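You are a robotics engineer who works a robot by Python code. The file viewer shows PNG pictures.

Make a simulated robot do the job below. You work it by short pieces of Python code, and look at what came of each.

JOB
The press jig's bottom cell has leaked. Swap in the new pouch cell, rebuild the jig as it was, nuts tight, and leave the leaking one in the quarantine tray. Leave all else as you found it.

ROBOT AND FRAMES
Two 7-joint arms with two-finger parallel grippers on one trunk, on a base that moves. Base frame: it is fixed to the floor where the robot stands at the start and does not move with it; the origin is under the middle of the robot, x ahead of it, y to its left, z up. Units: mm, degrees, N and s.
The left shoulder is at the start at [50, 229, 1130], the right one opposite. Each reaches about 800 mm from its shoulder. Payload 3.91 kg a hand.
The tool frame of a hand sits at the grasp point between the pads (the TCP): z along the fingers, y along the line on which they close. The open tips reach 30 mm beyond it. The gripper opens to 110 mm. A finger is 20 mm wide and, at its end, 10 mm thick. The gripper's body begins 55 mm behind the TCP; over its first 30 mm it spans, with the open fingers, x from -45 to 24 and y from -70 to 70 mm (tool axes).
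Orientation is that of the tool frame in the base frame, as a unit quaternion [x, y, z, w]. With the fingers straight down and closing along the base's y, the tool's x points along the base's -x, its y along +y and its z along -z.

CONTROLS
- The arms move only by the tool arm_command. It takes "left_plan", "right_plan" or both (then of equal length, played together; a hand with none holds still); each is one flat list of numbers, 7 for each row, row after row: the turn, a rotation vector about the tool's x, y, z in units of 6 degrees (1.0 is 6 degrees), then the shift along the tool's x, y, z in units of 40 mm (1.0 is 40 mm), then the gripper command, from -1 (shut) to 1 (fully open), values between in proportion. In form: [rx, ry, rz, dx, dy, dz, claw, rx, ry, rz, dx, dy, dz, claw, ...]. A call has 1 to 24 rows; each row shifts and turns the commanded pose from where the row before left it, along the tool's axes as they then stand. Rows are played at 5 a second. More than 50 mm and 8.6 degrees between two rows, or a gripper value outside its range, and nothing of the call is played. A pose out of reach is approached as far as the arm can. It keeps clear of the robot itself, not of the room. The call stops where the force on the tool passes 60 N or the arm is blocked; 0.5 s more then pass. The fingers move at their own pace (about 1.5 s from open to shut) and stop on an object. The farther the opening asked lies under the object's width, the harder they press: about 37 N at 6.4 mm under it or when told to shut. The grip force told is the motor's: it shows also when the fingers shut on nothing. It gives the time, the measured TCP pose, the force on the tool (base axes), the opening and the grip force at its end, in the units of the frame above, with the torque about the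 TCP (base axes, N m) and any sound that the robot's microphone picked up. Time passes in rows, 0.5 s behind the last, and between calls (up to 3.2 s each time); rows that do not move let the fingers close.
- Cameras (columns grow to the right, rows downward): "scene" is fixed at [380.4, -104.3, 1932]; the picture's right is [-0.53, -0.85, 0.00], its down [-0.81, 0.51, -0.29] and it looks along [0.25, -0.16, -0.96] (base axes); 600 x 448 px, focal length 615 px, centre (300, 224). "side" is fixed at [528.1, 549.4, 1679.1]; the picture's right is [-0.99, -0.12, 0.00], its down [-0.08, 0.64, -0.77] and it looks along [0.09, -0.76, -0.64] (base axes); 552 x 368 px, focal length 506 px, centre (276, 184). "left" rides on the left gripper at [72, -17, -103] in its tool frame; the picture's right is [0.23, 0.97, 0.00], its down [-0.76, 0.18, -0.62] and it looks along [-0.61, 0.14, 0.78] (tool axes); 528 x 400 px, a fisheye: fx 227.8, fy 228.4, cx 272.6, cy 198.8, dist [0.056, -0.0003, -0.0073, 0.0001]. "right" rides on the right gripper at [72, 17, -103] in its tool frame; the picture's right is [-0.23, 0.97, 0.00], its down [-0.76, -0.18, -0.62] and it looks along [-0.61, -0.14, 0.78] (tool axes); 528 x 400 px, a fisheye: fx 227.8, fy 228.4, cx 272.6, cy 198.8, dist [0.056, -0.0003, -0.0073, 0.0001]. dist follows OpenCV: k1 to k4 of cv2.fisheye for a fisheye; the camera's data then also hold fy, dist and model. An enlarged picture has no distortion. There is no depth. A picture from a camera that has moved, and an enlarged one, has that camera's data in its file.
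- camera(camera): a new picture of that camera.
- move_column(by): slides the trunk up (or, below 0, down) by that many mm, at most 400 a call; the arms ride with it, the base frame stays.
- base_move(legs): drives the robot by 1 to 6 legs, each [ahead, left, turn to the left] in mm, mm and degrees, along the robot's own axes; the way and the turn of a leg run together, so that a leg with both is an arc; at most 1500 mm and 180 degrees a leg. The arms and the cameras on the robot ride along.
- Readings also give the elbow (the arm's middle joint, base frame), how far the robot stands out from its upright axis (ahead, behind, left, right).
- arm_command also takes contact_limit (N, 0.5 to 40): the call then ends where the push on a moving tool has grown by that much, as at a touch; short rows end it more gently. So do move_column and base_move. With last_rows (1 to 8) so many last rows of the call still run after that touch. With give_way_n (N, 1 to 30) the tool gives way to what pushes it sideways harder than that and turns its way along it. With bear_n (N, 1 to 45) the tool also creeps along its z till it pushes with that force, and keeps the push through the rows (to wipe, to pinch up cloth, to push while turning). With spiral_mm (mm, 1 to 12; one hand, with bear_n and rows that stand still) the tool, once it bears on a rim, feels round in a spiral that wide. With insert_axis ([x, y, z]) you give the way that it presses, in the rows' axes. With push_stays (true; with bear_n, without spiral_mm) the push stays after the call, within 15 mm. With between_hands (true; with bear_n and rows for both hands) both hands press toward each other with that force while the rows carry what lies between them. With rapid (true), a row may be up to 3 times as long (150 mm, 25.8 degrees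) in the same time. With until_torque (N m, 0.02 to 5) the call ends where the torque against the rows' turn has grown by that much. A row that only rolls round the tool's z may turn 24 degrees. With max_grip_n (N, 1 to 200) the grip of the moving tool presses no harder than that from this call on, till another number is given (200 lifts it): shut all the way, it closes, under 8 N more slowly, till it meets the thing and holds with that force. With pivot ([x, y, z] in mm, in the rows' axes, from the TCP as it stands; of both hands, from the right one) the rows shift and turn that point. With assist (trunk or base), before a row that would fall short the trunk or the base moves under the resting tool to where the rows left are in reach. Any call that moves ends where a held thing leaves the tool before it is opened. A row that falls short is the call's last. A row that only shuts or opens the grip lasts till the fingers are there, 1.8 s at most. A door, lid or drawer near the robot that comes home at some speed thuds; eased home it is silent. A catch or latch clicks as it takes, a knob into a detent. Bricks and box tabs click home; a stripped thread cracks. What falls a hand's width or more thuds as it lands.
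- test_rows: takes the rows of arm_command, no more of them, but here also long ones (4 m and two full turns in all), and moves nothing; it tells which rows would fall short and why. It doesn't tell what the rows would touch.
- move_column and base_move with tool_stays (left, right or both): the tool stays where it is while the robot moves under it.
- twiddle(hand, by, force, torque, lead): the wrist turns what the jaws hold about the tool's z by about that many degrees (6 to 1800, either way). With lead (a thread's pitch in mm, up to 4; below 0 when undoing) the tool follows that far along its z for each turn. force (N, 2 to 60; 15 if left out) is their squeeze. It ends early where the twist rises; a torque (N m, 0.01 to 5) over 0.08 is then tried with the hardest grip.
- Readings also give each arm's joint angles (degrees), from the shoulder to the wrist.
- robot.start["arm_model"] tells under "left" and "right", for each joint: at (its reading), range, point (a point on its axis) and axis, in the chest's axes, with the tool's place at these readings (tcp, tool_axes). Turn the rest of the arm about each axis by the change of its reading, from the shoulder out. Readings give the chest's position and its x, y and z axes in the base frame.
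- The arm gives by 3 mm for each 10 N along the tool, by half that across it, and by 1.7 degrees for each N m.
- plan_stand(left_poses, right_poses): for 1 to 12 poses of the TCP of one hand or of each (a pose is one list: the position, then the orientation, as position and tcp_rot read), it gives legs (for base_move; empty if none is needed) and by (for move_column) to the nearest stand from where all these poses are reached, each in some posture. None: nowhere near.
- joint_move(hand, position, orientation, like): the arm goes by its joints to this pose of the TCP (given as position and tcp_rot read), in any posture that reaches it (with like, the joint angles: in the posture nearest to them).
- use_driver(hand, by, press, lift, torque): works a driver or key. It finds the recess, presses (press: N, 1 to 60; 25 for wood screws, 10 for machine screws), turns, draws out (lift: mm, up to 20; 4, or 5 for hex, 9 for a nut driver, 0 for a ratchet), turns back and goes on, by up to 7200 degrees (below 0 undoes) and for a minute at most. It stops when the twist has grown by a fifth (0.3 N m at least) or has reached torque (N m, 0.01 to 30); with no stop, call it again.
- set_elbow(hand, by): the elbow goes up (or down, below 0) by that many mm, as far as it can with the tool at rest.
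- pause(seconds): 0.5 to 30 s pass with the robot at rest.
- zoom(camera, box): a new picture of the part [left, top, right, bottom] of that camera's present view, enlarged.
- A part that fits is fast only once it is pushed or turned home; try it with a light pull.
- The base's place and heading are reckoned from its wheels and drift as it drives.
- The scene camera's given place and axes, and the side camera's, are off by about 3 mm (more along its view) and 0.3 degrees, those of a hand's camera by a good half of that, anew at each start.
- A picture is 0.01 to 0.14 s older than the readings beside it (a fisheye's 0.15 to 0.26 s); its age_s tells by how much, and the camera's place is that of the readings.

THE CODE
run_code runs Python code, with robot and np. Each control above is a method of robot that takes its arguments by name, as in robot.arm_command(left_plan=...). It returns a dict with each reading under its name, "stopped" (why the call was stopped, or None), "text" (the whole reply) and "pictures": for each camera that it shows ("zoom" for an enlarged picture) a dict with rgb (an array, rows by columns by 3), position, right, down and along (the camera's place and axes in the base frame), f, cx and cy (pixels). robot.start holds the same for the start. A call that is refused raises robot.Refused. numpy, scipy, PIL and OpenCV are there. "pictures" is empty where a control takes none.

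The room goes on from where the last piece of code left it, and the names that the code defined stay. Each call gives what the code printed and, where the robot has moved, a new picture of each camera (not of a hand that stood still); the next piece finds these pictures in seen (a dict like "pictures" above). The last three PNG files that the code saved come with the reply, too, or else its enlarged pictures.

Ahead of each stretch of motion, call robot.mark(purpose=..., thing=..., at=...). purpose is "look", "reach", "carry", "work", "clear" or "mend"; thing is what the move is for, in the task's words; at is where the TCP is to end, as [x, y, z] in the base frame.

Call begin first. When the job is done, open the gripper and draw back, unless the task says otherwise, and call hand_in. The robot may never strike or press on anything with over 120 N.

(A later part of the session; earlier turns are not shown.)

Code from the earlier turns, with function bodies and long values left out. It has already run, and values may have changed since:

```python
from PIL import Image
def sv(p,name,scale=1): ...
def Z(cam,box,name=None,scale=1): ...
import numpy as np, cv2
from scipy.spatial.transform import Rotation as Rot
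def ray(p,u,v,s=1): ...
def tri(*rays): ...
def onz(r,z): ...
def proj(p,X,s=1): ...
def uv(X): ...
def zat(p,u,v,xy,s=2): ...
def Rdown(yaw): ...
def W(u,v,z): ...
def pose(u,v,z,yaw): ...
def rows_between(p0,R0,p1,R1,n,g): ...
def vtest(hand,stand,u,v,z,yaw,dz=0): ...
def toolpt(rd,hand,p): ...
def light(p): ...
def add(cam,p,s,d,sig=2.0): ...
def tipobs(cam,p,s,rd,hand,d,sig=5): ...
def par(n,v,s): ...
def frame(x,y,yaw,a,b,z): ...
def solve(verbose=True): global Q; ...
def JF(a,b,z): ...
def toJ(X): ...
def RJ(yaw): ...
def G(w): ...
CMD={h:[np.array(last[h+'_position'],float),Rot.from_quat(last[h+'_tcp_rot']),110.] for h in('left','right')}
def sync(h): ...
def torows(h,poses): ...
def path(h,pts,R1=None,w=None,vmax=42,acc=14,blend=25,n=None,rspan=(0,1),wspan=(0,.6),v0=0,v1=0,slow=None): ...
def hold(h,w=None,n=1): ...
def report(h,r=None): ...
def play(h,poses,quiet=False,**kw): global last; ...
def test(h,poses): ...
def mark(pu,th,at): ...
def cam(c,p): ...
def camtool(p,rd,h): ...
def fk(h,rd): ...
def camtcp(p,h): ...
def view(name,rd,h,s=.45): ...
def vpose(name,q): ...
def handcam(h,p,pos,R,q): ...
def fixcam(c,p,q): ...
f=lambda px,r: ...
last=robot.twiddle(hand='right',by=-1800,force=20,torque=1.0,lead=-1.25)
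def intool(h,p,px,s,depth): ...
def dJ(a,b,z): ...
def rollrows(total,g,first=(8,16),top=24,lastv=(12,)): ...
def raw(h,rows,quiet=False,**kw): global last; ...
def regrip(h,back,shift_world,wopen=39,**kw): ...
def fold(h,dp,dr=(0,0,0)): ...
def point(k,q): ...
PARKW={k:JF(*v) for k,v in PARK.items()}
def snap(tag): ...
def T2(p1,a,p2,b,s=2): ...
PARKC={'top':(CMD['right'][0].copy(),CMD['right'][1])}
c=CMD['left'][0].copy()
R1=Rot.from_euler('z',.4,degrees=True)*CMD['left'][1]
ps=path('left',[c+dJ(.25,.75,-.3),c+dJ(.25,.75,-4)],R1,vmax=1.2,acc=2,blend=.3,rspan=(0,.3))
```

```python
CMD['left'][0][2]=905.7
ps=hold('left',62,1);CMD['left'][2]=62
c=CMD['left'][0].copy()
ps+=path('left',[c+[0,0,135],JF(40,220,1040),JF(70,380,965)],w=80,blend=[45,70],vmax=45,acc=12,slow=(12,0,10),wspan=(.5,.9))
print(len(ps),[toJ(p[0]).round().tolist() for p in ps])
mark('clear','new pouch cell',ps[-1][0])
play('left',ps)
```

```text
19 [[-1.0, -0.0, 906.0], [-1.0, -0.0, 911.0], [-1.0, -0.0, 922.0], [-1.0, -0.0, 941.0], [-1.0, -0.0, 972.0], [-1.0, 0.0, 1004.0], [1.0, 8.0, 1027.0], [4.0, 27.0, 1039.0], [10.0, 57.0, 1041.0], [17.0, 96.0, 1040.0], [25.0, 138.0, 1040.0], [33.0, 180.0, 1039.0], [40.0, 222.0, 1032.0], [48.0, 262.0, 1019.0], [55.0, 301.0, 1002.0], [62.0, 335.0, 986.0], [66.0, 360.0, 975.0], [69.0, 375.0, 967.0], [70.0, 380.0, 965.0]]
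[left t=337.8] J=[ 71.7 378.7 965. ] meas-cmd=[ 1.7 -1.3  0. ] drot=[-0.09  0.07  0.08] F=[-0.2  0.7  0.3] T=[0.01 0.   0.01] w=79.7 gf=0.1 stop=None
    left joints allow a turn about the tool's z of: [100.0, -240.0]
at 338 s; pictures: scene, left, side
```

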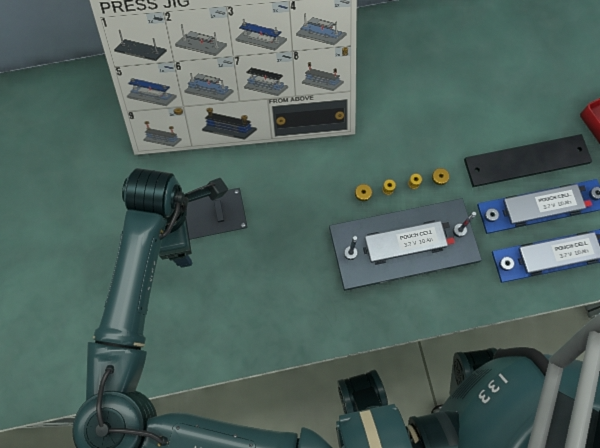

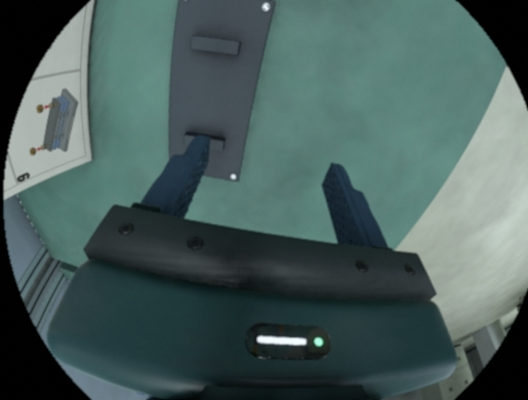

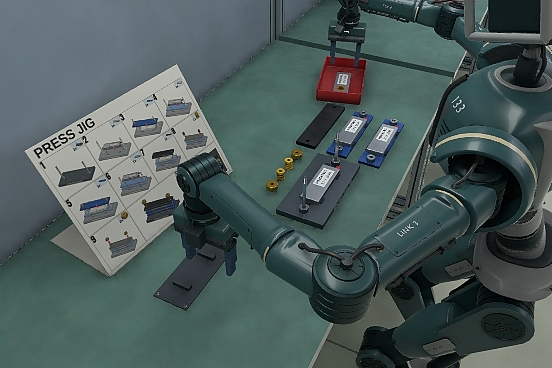

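```python
zW1=Z('scene',[335,195,490,295],'a.png',2)
zW2=Z('side',[280,140,375,205],'b.png',2)
zW3=Z('scene',[455,125,600,290],'c.png',2)
```

```text
at 338 s; pictures: a.png, b.png, c.png
```

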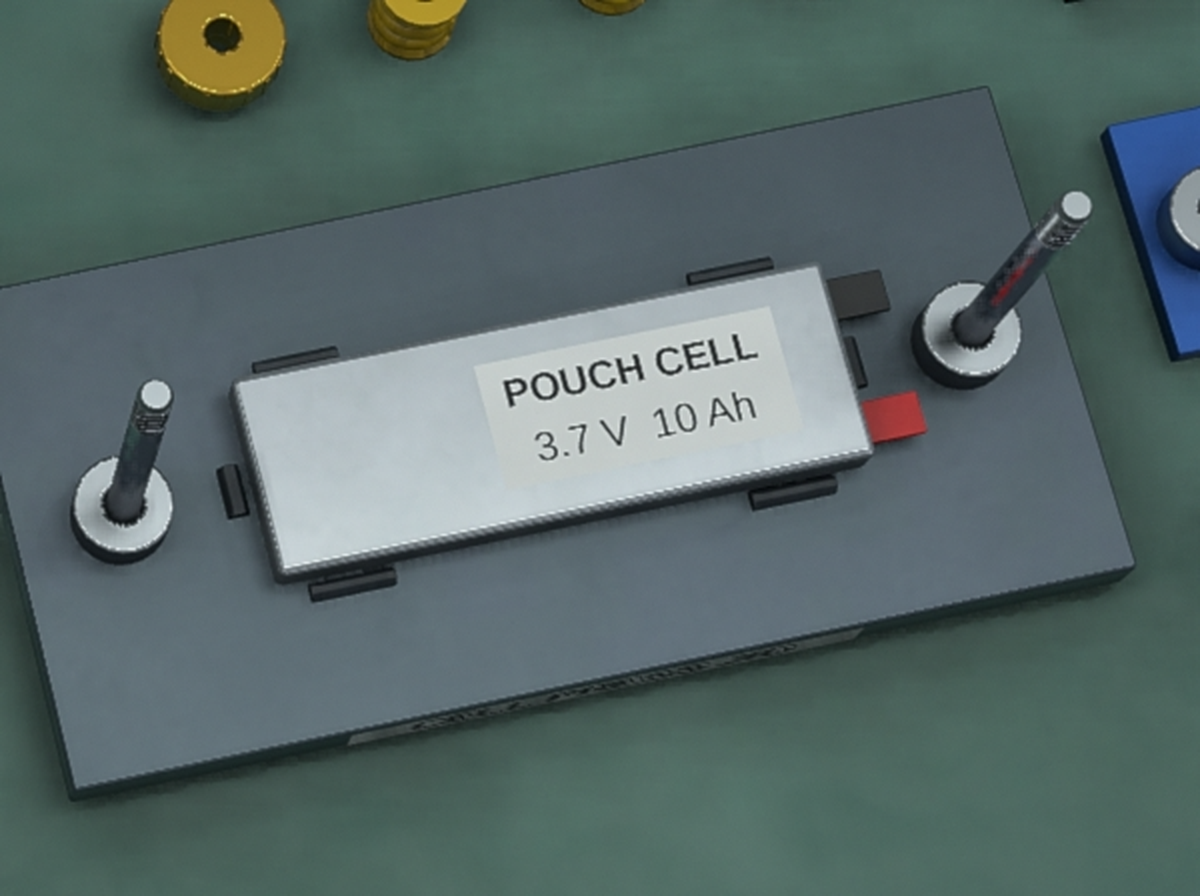

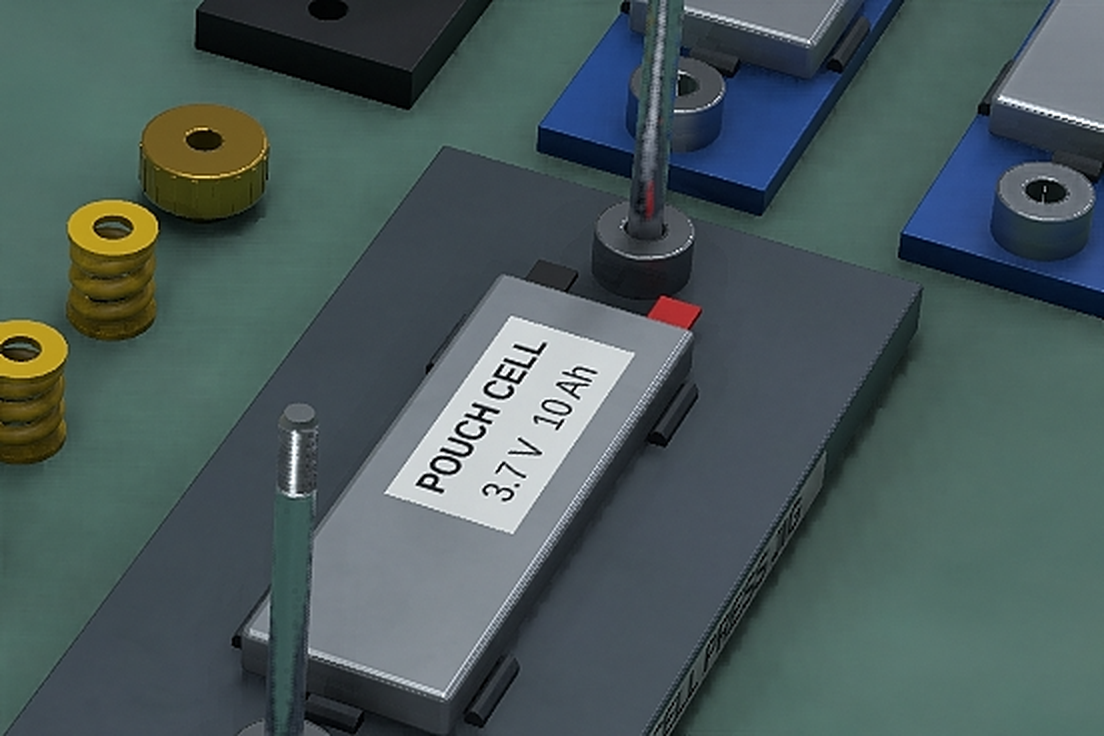

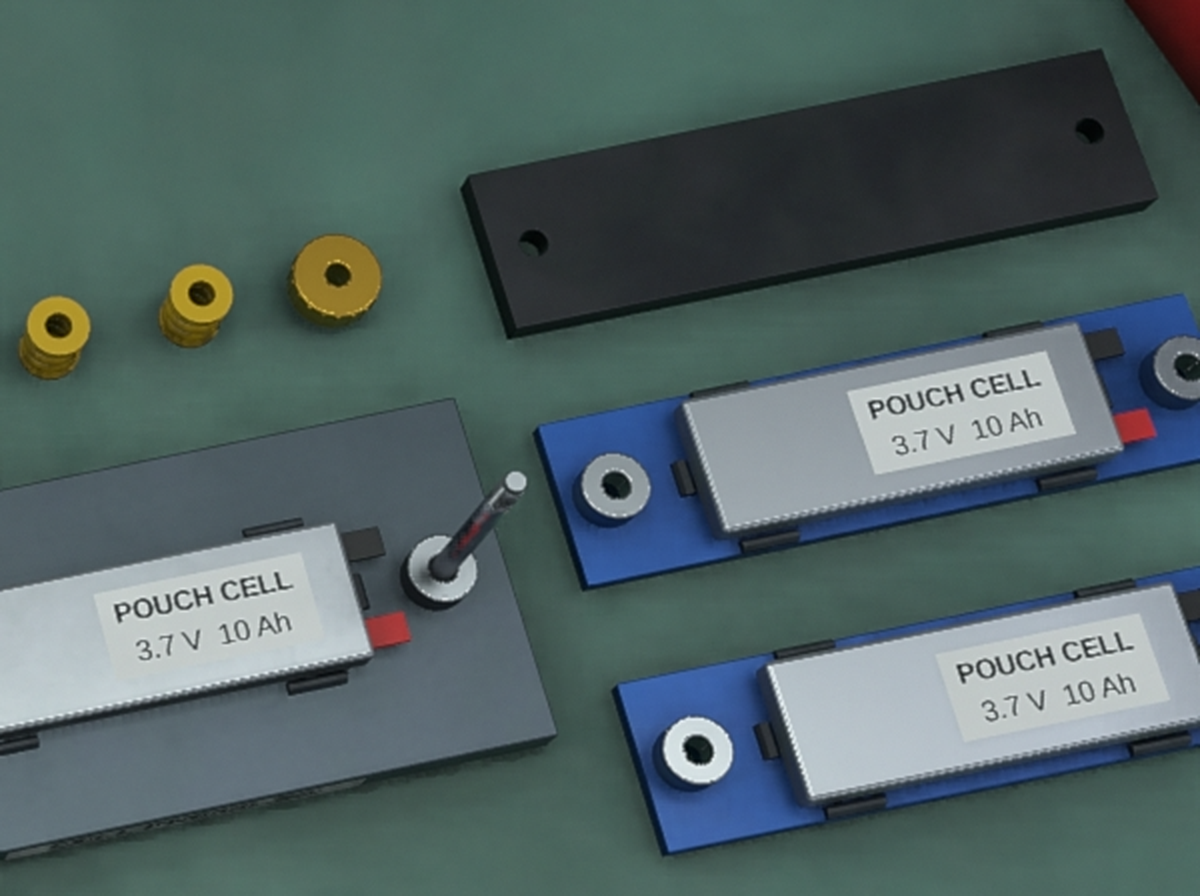

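```python
for n,a,b in [('lab4',(770,306),(511,316)),('lab1',(475,365),(385,494)),('red1',(916,391),(662,295)),('red2',(927,432),(702,306))]:
    print(n,*T2(zW1,a,zW2,b))
cs=cam('scene',zW3)
f=lambda px,z: toJ(onz(ray(cs,*px,2),z))
def pl(a,b): d=a-b;return ((a+b)/2).round(2),round(np.degrees(np.arctan2(-d[0],d[1])),2),round(np.linalg.norm(d),1)
print('top',pl(f((533,243),872),f((1090,131),872)))
print('b2',pl(f((616,485),880.2),f((1189,366),880.2)))
print('b1 boss',f((698,749),880.2),'lab',f((936,653),880),f((1141,615),880),f((963,741),880),f((1169,700),880),'FL',f((617,686),868),'NL',f((667,850),868))
print('b2 lab',f((847,391),880),f((1047,351),880),f((873,474),880),f((1075,433),880))
print('springs',f((58,326),885),f((201,293),885),'nutR',f((338,274),877.5),'nutL',toJ(onz(ray(cam('scene',zW1),222,35,2),877.5)))
print({k:toJ(v) for k,v in PARKW.items()});print({k:toJ(v[0]) for k,v in PARKC.items()},toJ(CMD['right'][0]))
```

```text
lab4 [ 14.83 -55.98 887.42] 0.01
lab1 [ 15.24  13.77 886.96] 0.11
red1 [-10.62 -84.6  882.55] 0.01
red2 [-20.57 -84.12 883.18] 0.13
top (array([ 108.9 , -267.95,  872.  ]), np.float64(-0.02), np.float64(200.3))
b2 (array([  17.5 , -266.59,  880.2 ]), np.float64(0.08), np.float64(200.3))
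b1 boss [ -74.49 -165.59  880.2 ] lab [ -59.76 -251.47  880.  ] [ -61.43 -321.3   880.  ] [ -89.75 -250.39  880.  ] [ -90.61 -320.33  880.  ] FL [ -46.49 -150.71  868.  ] NL [-102.62 -150.18  868.  ]
b2 lab [  33.07 -251.95  880.  ] [  32.71 -322.12  880.  ] [   3.32 -251.09  880.  ] [   3.05 -321.48  880.  ]
springs [108.97   1.64 885.  ] [110.44 -48.38 885.  ] nutR [110.   -97.72 877.5 ] nutL [108.9   49.67 877.5 ]
{'nutR': array([109.88, -97.73, 895.9 ]), 'nutL': array([109.52,  49.85, 894.1 ]), 'sprL': array([108.84,   0.62, 895.6 ]), 'sprR': array([110.11, -49.3 , 895.  ]), 'top': array([ 108.74, -266.57,  889.4 ]), 'b2': array([  16.52, -267.21,  890.  ]), 'b1': array([ -73.42, -266.82,  890.3 ])}
{'top': array([ 110. , -265. ,  890.6]), 'b2': array([  18., -265.,  890.]), 'b1': array([ -74., -265.,  890.])} [ 143.  -520.   970.4]
at 338 s; pictures: none, as the robot has not moved
```

```python
fold('right',(0,-.7,-.3))
ps=path('right',[JF(-75,-265.3,975),JF(-75,-265.3,891.5)],RJ(-90.35),w=74,blend=50,vmax=45,acc=12,slow=(0,22,12),rspan=(0,.6))
ps+=[(ps[-1][0],ps[-1][1],0)]*2
print(len(ps),test('right',ps),[toJ(p[0]).round().tolist() for p in ps])
mark('reach','lower blue plate with its cell',ps[-1][0])
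play('right',ps,max_grip_n=200)
zX=Z('right',[165,0,305,10],'a.png',2);rdX=last
```

```text
17 every row is in reach [[139.0, -516.0, 970.0], [127.0, -502.0, 970.0], [107.0, -479.0, 971.0], [80.0, -447.0, 972.0], [51.0, -413.0, 972.0], [22.0, -379.0, 973.0], [-7.0, -345.0, 973.0], [-33.0, -315.0, 974.0], [-52.0, -293.0, 973.0], [-65.0, -277.0, 965.0], [-73.0, -268.0, 949.0], [-75.0, -265.0, 925.0], [-75.0, -265.0, 910.0], [-75.0, -265.0, 898.0], [-75.0, -265.0, 892.0], [-75.0, -265.0, 892.0], [-75.0, -265.0, 892.0]]
[right t=342.0] J=[ -76.5 -265.2  890.7] meas-cmd=[-1.5  0.1 -0.8] drot=[-0.07 -0.09  0.18] F=[-3.6  0.3  4.6] T=[-0.02 -0.03  0.02] w=57.3 gf=36.6 stop=None
    right joints allow a turn about the tool's z of: [190.0, -150.0]
at 342 s; pictures: scene, right, side, a.png
```

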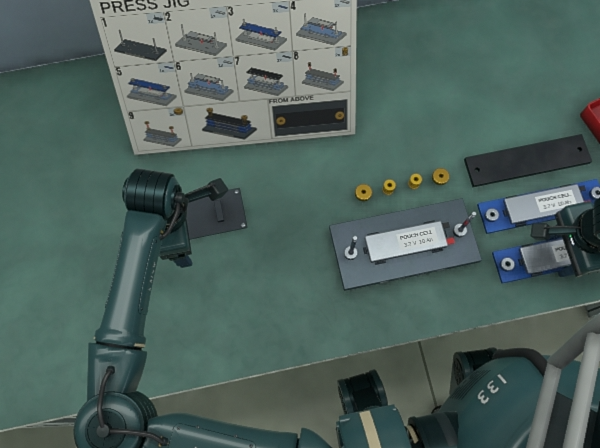

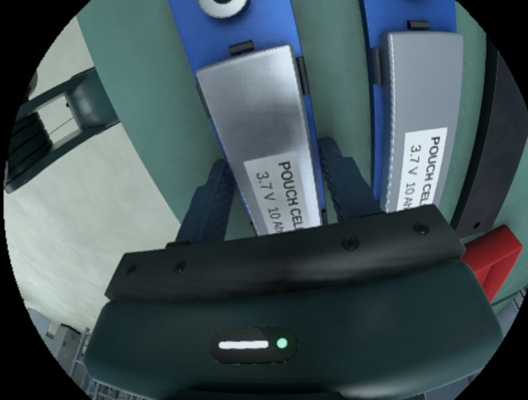

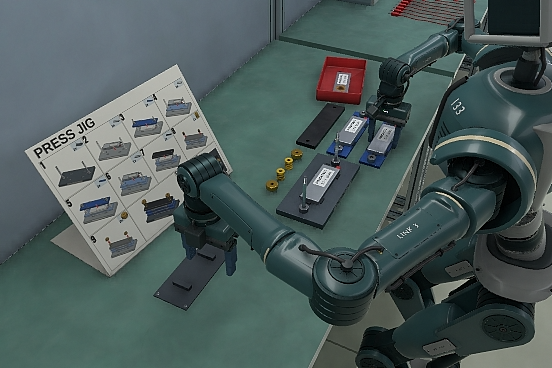

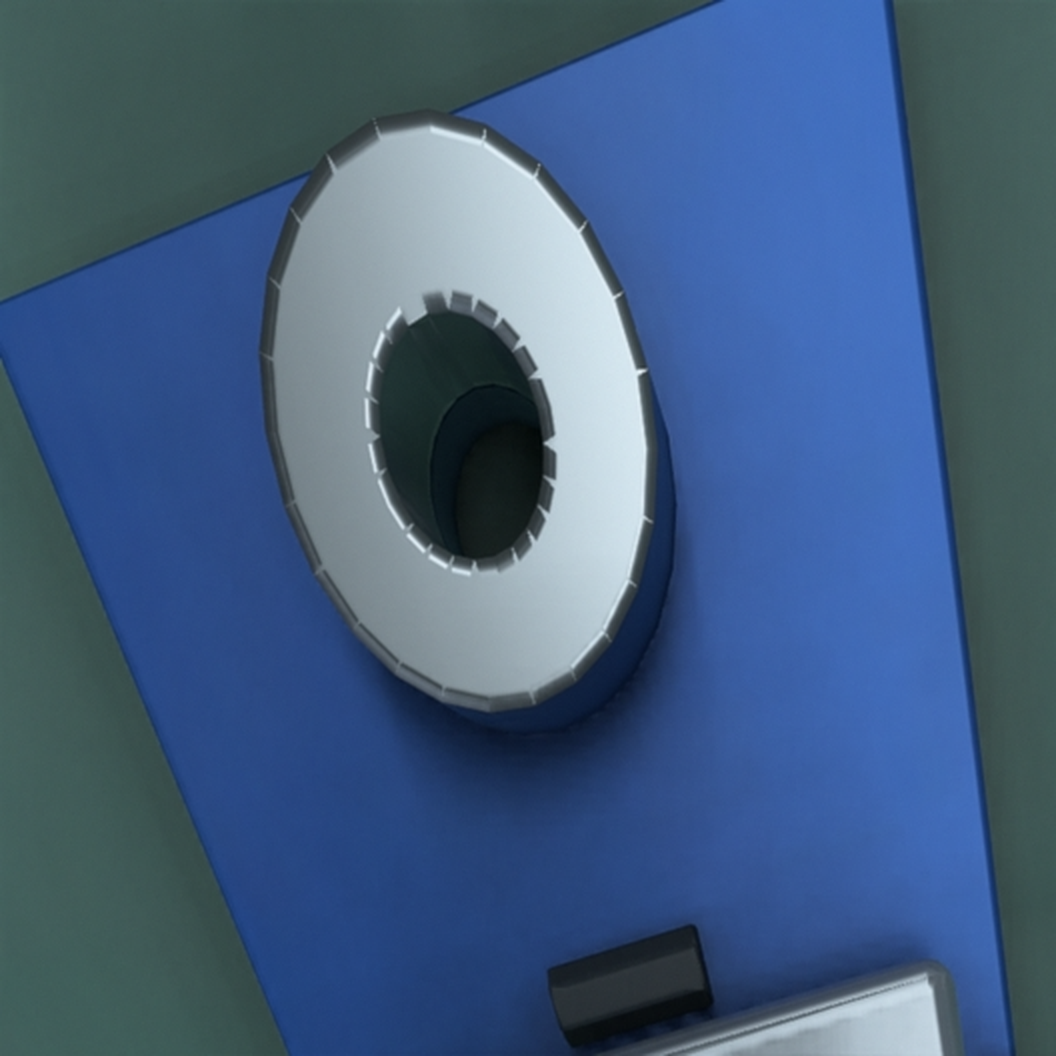

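```python
c=CMD['right'][0].copy()
ps=path('right',[c+[0,0,146],JF(0,0.8,1037),JF(0,0.8,1015)],RJ(-90),blend=[55,20],vmax=40,acc=9,slow=(5,8,6))
print(len(ps),[toJ(p[0]).round().tolist() for p in ps])
mark('carry','lower blue plate with its cell',JF(0,0,918))
play('right',ps)
```

```text
19 [[-75.0, -265.0, 896.0], [-75.0, -265.0, 905.0], [-75.0, -265.0, 923.0], [-75.0, -265.0, 950.0], [-75.0, -265.0, 980.0], [-74.0, -263.0, 1003.0], [-72.0, -254.0, 1021.0], [-68.0, -241.0, 1032.0], [-63.0, -222.0, 1037.0], [-56.0, -197.0, 1037.0], [-47.0, -165.0, 1037.0], [-36.0, -127.0, 1037.0], [-25.0, -89.0, 1037.0], [-15.0, -54.0, 1037.0], [-8.0, -27.0, 1037.0], [-3.0, -8.0, 1035.0], [-0.0, -0.0, 1026.0], [-0.0, 1.0, 1019.0], [0.0, 1.0, 1015.0]]
[right t=346.1] J=[  -0.2    1.4 1014.9] meas-cmd=[-0.2  0.6 -0.1] drot=[ 0.    0.   -0.17] F=[ 0.3  1.4 -5.2] T=[ 0.    0.   -0.01] w=57.3 gf=37.4 stop=None
    right joints allow a turn about the tool's z of: [220.0, -170.0]
at 346 s; pictures: scene, right, side
```

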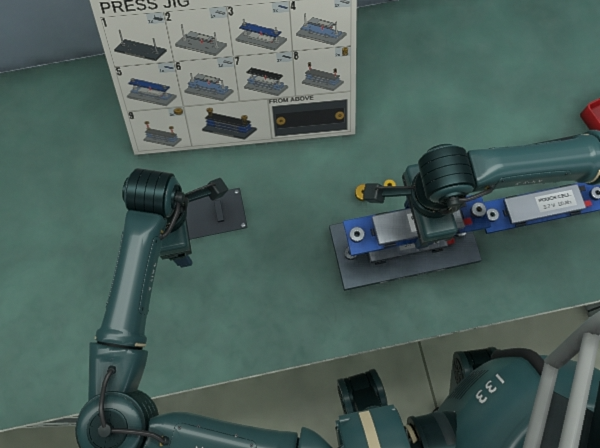

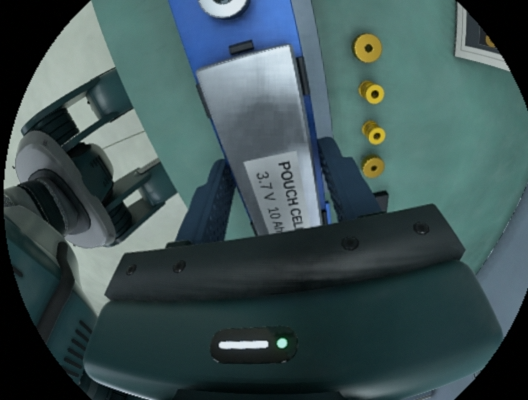

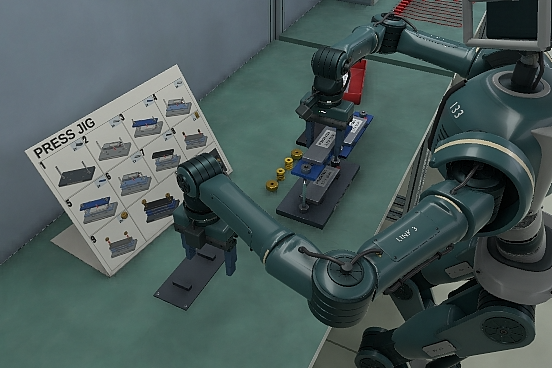

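```python
def snap2():
    global hH,hL,hR,hS
    hH=Z('right',[165,0,305,10]);hL=Z('scene',[320,195,420,270]);hR=Z('scene',[420,175,520,250]);hS=Z('side',[275,140,367,201])
    A=np.concatenate([hL['rgb'][120:360,120:360],hR['rgb'][90:330,240:480]],1)
    Image.fromarray(A).resize((1440,720),Image.LANCZOS).save('a.png')
    sv(hH,'b.png',2);sv(hS,'c.png',2)
def pL(u,v): return (120+u/3,120+v/3)
def pR(u,v): return (240+(u-720)/3,90+v/3)
snap2()
```

```text
at 346 s; pictures: a.png, b.png, c.png
```

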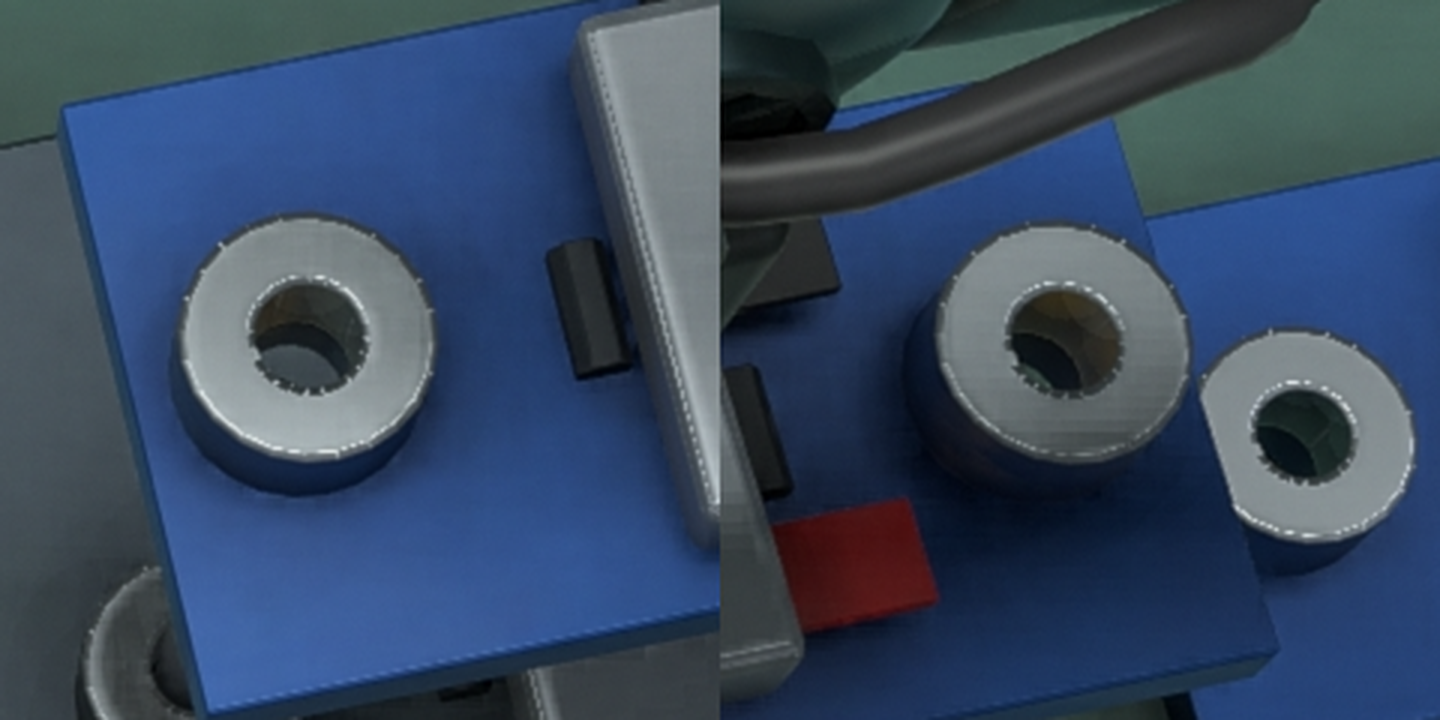

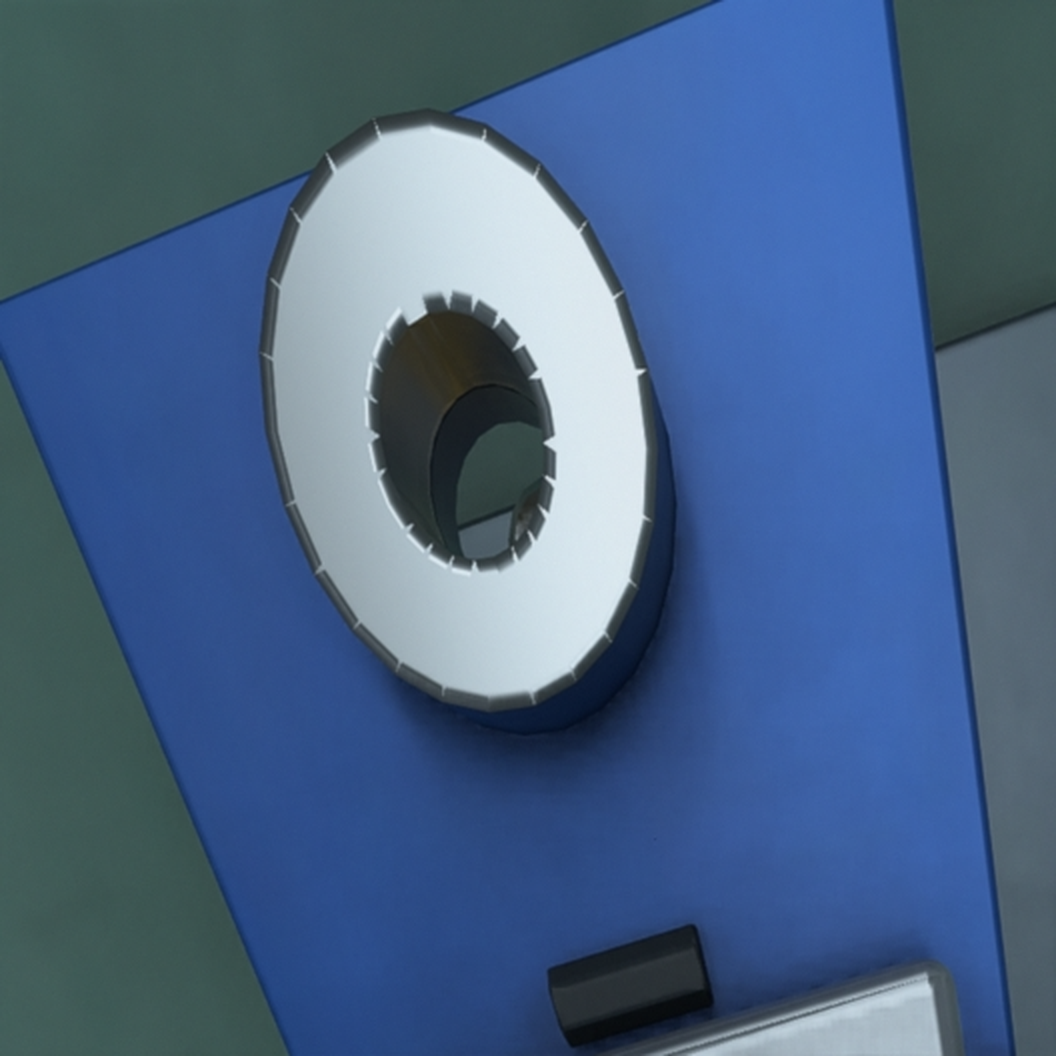

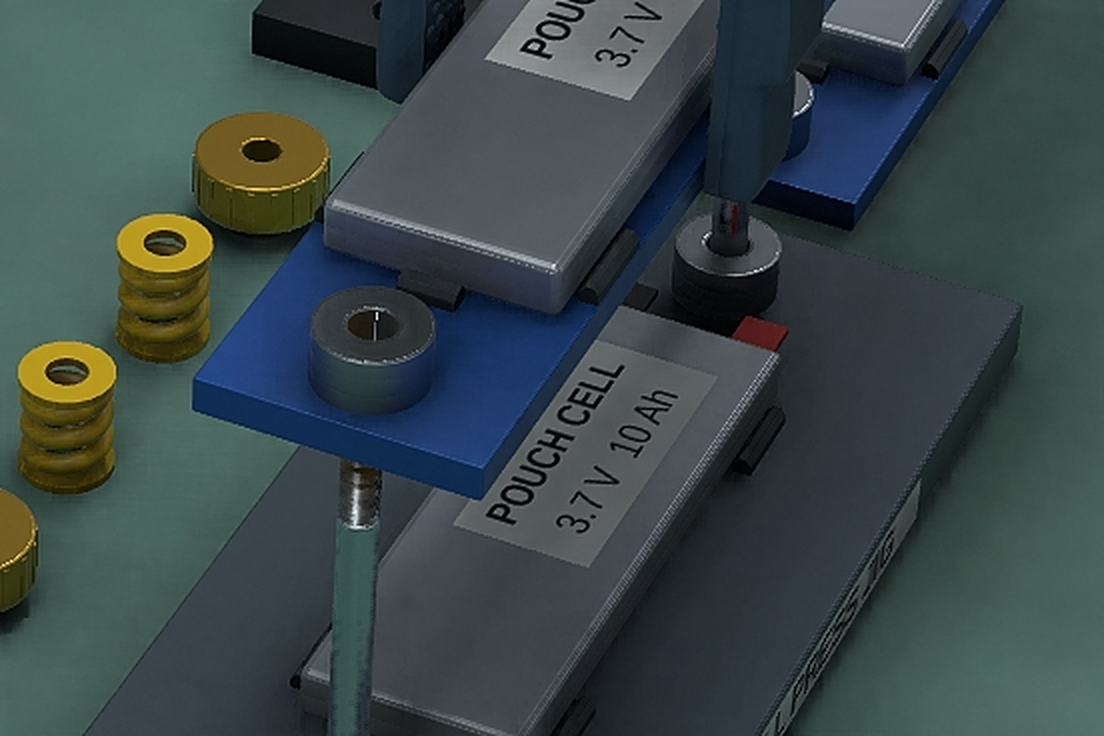

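```python
def holes(l,r,s):
    X,e=tri(ray(cam('scene',hL),*pL(*l)),ray(cam('side',hS),*s,2));XL=toJ(X)
    XL=toJ(onz(ray(cam('scene',hL),*pL(*l)),X[2]))
    XR=toJ(onz(ray(cam('scene',hR),*pR(*r)),X[2]))
    c=(XL+XR)/2;yaw=np.degrees(np.arctan2(XR[0]-XL[0],XL[1]-XR[1]))
    print('L',XL,'R',XR,'centre',c,'yaw',round(yaw,2),'err',round(e,2));return c,yaw
cH,yH=holes((309,336),(1065,340),(375,324))
print('rod tips via scene',toJ(onz(ray(cam('scene',zW1),155,395,2),977.2)),toJ(onz(ray(cam('scene',zW1),1076,206,2),977.2)))
```

```text
L [  -0.68   99.44 1003.99] R [  -1.12 -100.72 1003.99] centre [  -0.9    -0.64 1003.99] yaw -0.13 err 0.13
rod tips via scene [  0.12 100.37 977.2 ] [  0.01 -99.81 977.2 ]
at 346 s; pictures: none, as the robot has not moved
```

```python
def slide(da,db,dyaw,gap,total,lim=6):
    c=CMD['right'][0].copy();R1=Rot.from_euler('z',dyaw,degrees=True)*CMD['right'][1];w=CMD['right'][2]
    zs=[1.5]
    while zs[-1]<gap+4: zs.append(zs[-1]+2.5)
    n=int(np.ceil((total-4-zs[-1])/10));zs+=list(np.linspace(zs[-1],total-4,n+1)[1:])
    zs+=[total-2,total-.5,total+1,total+2.5,total+4]
    return play('right',[(c+dJ(da,db,-z),R1,w) for z in zs],contact_limit=lim)
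print(toJ(CMD['right'][0]))
slide(.95,.9,.1,6.8,96.8)
```

```text
[   0.     0.8 1015. ]
[right t=348.8] J=[ -0.8   0.7 982.4] meas-cmd=[-1.7 -1.  68.2] drot=[ 0.09 -0.07 -0.02] F=[ 0.3 -0.1 -4.1] T=[ 0.03 -0.03 -0.01] w=57.3 gf=36.8 stop=stopped in row 9 (right hand): the force on the tool changed by as much as was asked; the commanded pose now lies on the row's line, as far along as the tool got
    right joints allow a turn about the tool's z of: [170.0, -170.0] | stopped in row 9 (right hand): the force on the tool changed by as much as was asked; the commanded pose now lies on the row's line, as far along as the tool got
at 349 s; pictures: scene, right, side
```

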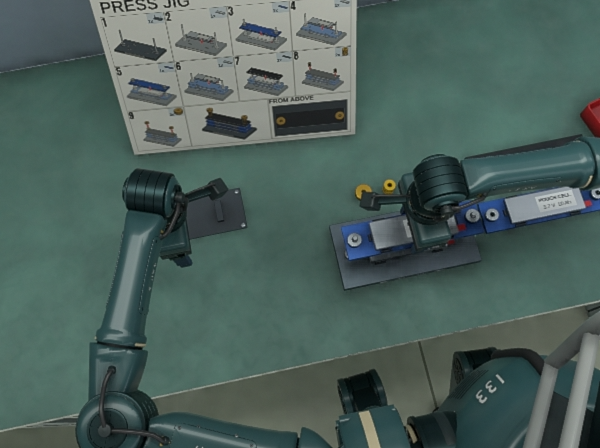

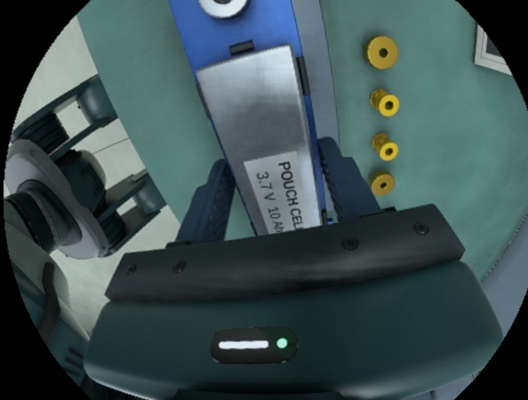

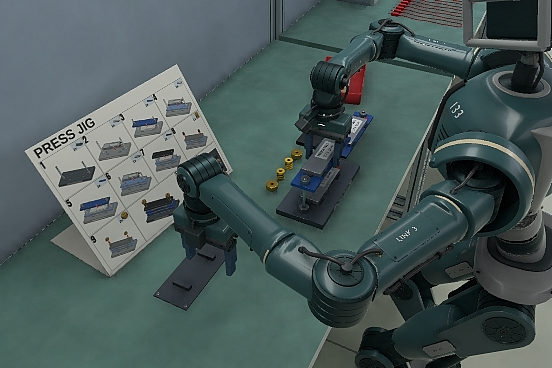

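```python
snap2()
```

```text
at 349 s; pictures: a.png, b.png, c.png
```

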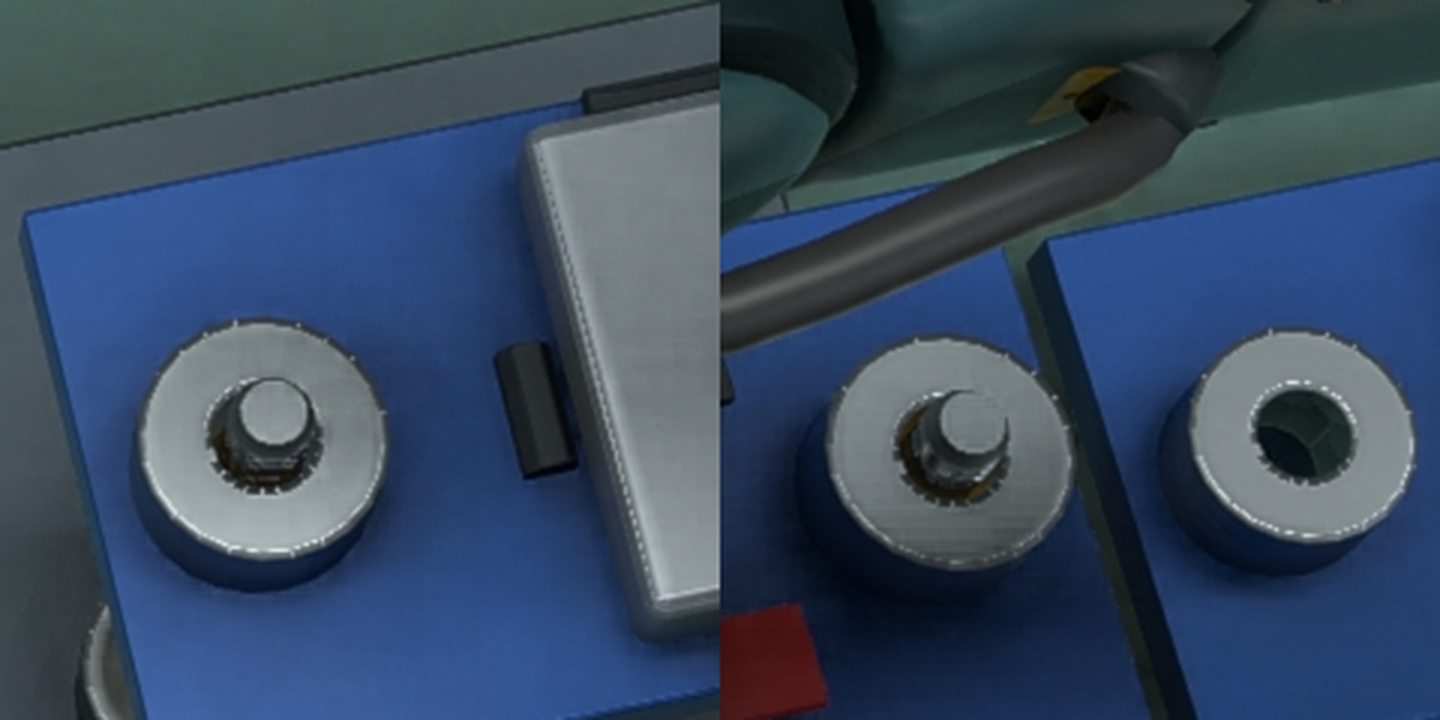

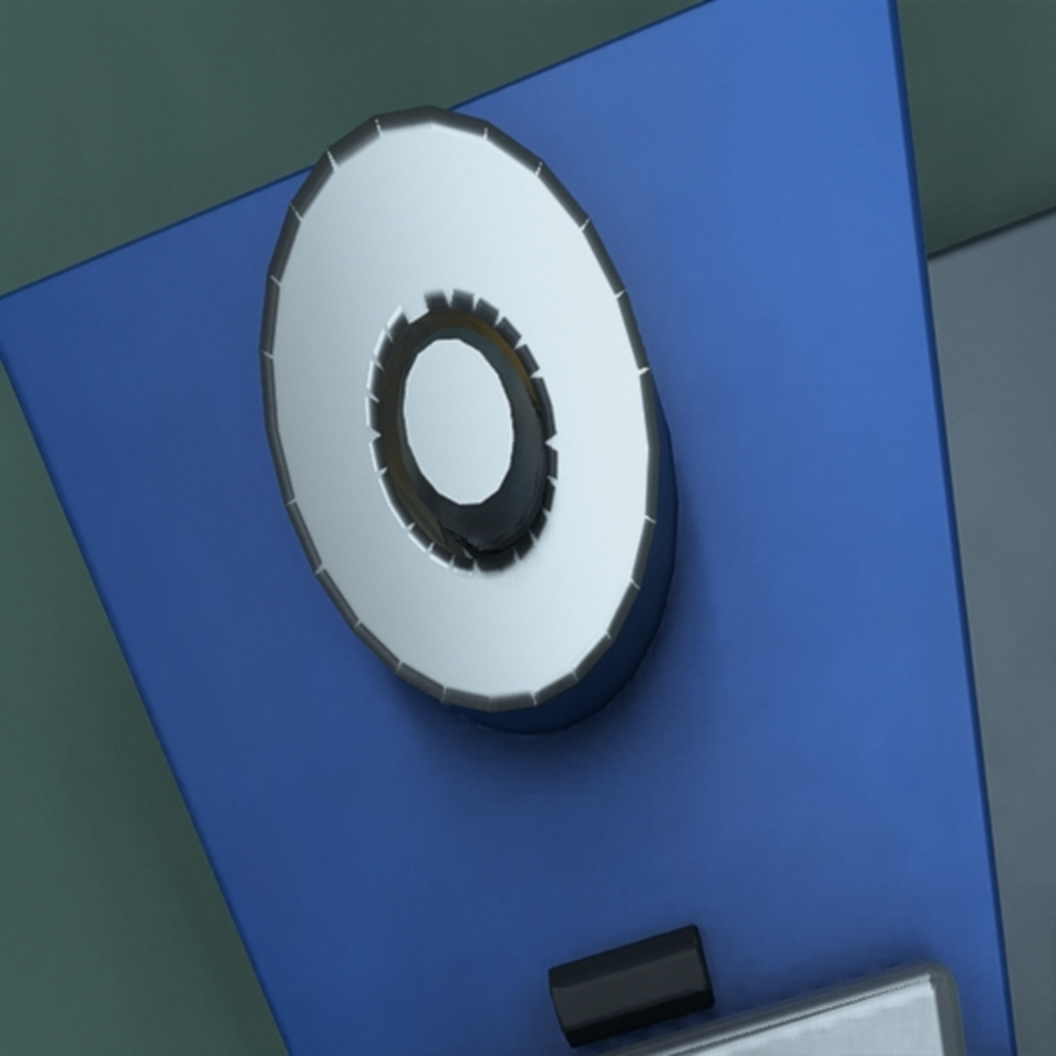

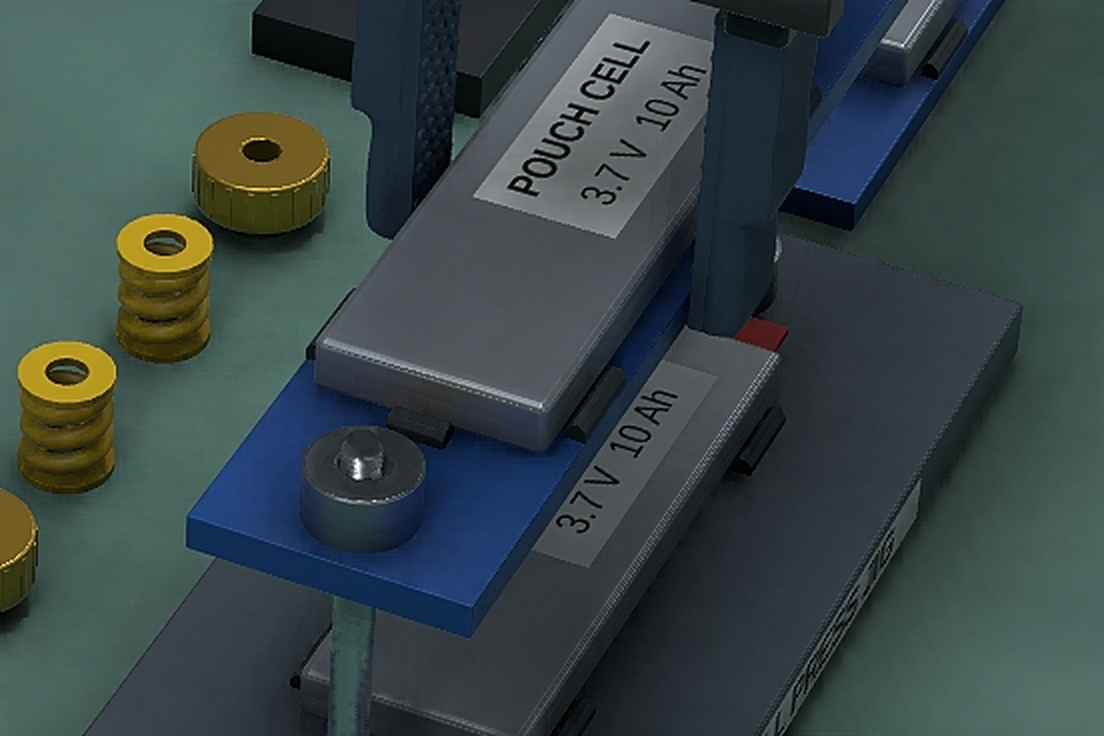

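```python
cH,yH=holes((265,436),(952,451),(363,462))
print(last['right_joint angles'],last['chest position'])
```

```text
L [ -0.63 100.79 972.56] R [ -0.89 -98.98 972.56] centre [ -0.76   0.91 972.56] yaw -0.07 err 0.07
[92.9, 7.2, -85.0, 95.3, -86.7, 95.1, -2.1] [151.6, -324.2, 1126.4]
at 349 s; pictures: none, as the robot has not moved
```

```python
CMD['right'][0][2]=983.2
slide(.75,-.5,0.05,-2,65.3,lim=10)
```

```text
[right t=350.1] J=[  0.2   1.6 980.5] meas-cmd=[-1.5  0.4 66.6] drot=[-0.09  0.07 -0.07] F=[-0.1 -0.1 -6. ] T=[ 0.02 -0.02  0.01] w=57.3 gf=36.3 stop=stopped in row 3 (right hand): the force on the tool changed by as much as was asked; the commanded pose now lies on the row's line, as far along as the tool got
    right joints allow a turn about the tool's z of: [170.0, -170.0] | stopped in row 3 (right hand): the force on the tool changed by as much as was asked; the commanded pose now lies on the row's line, as far along as the tool got
at 350 s; pictures: scene, side
```

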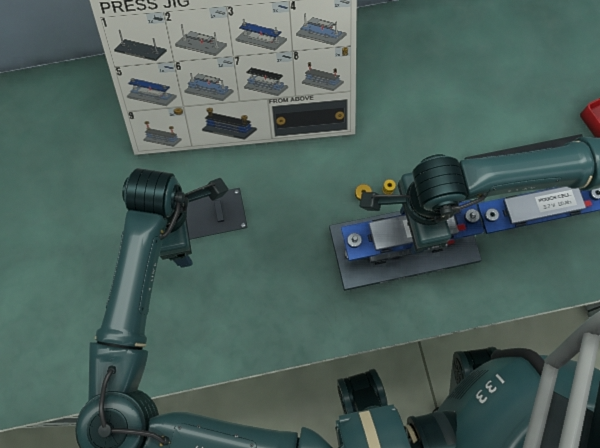

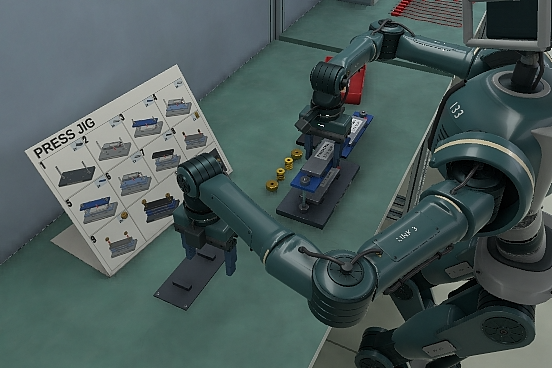

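```python
snap2()
```

```text
at 350 s; pictures: a.png, b.png, c.png
```

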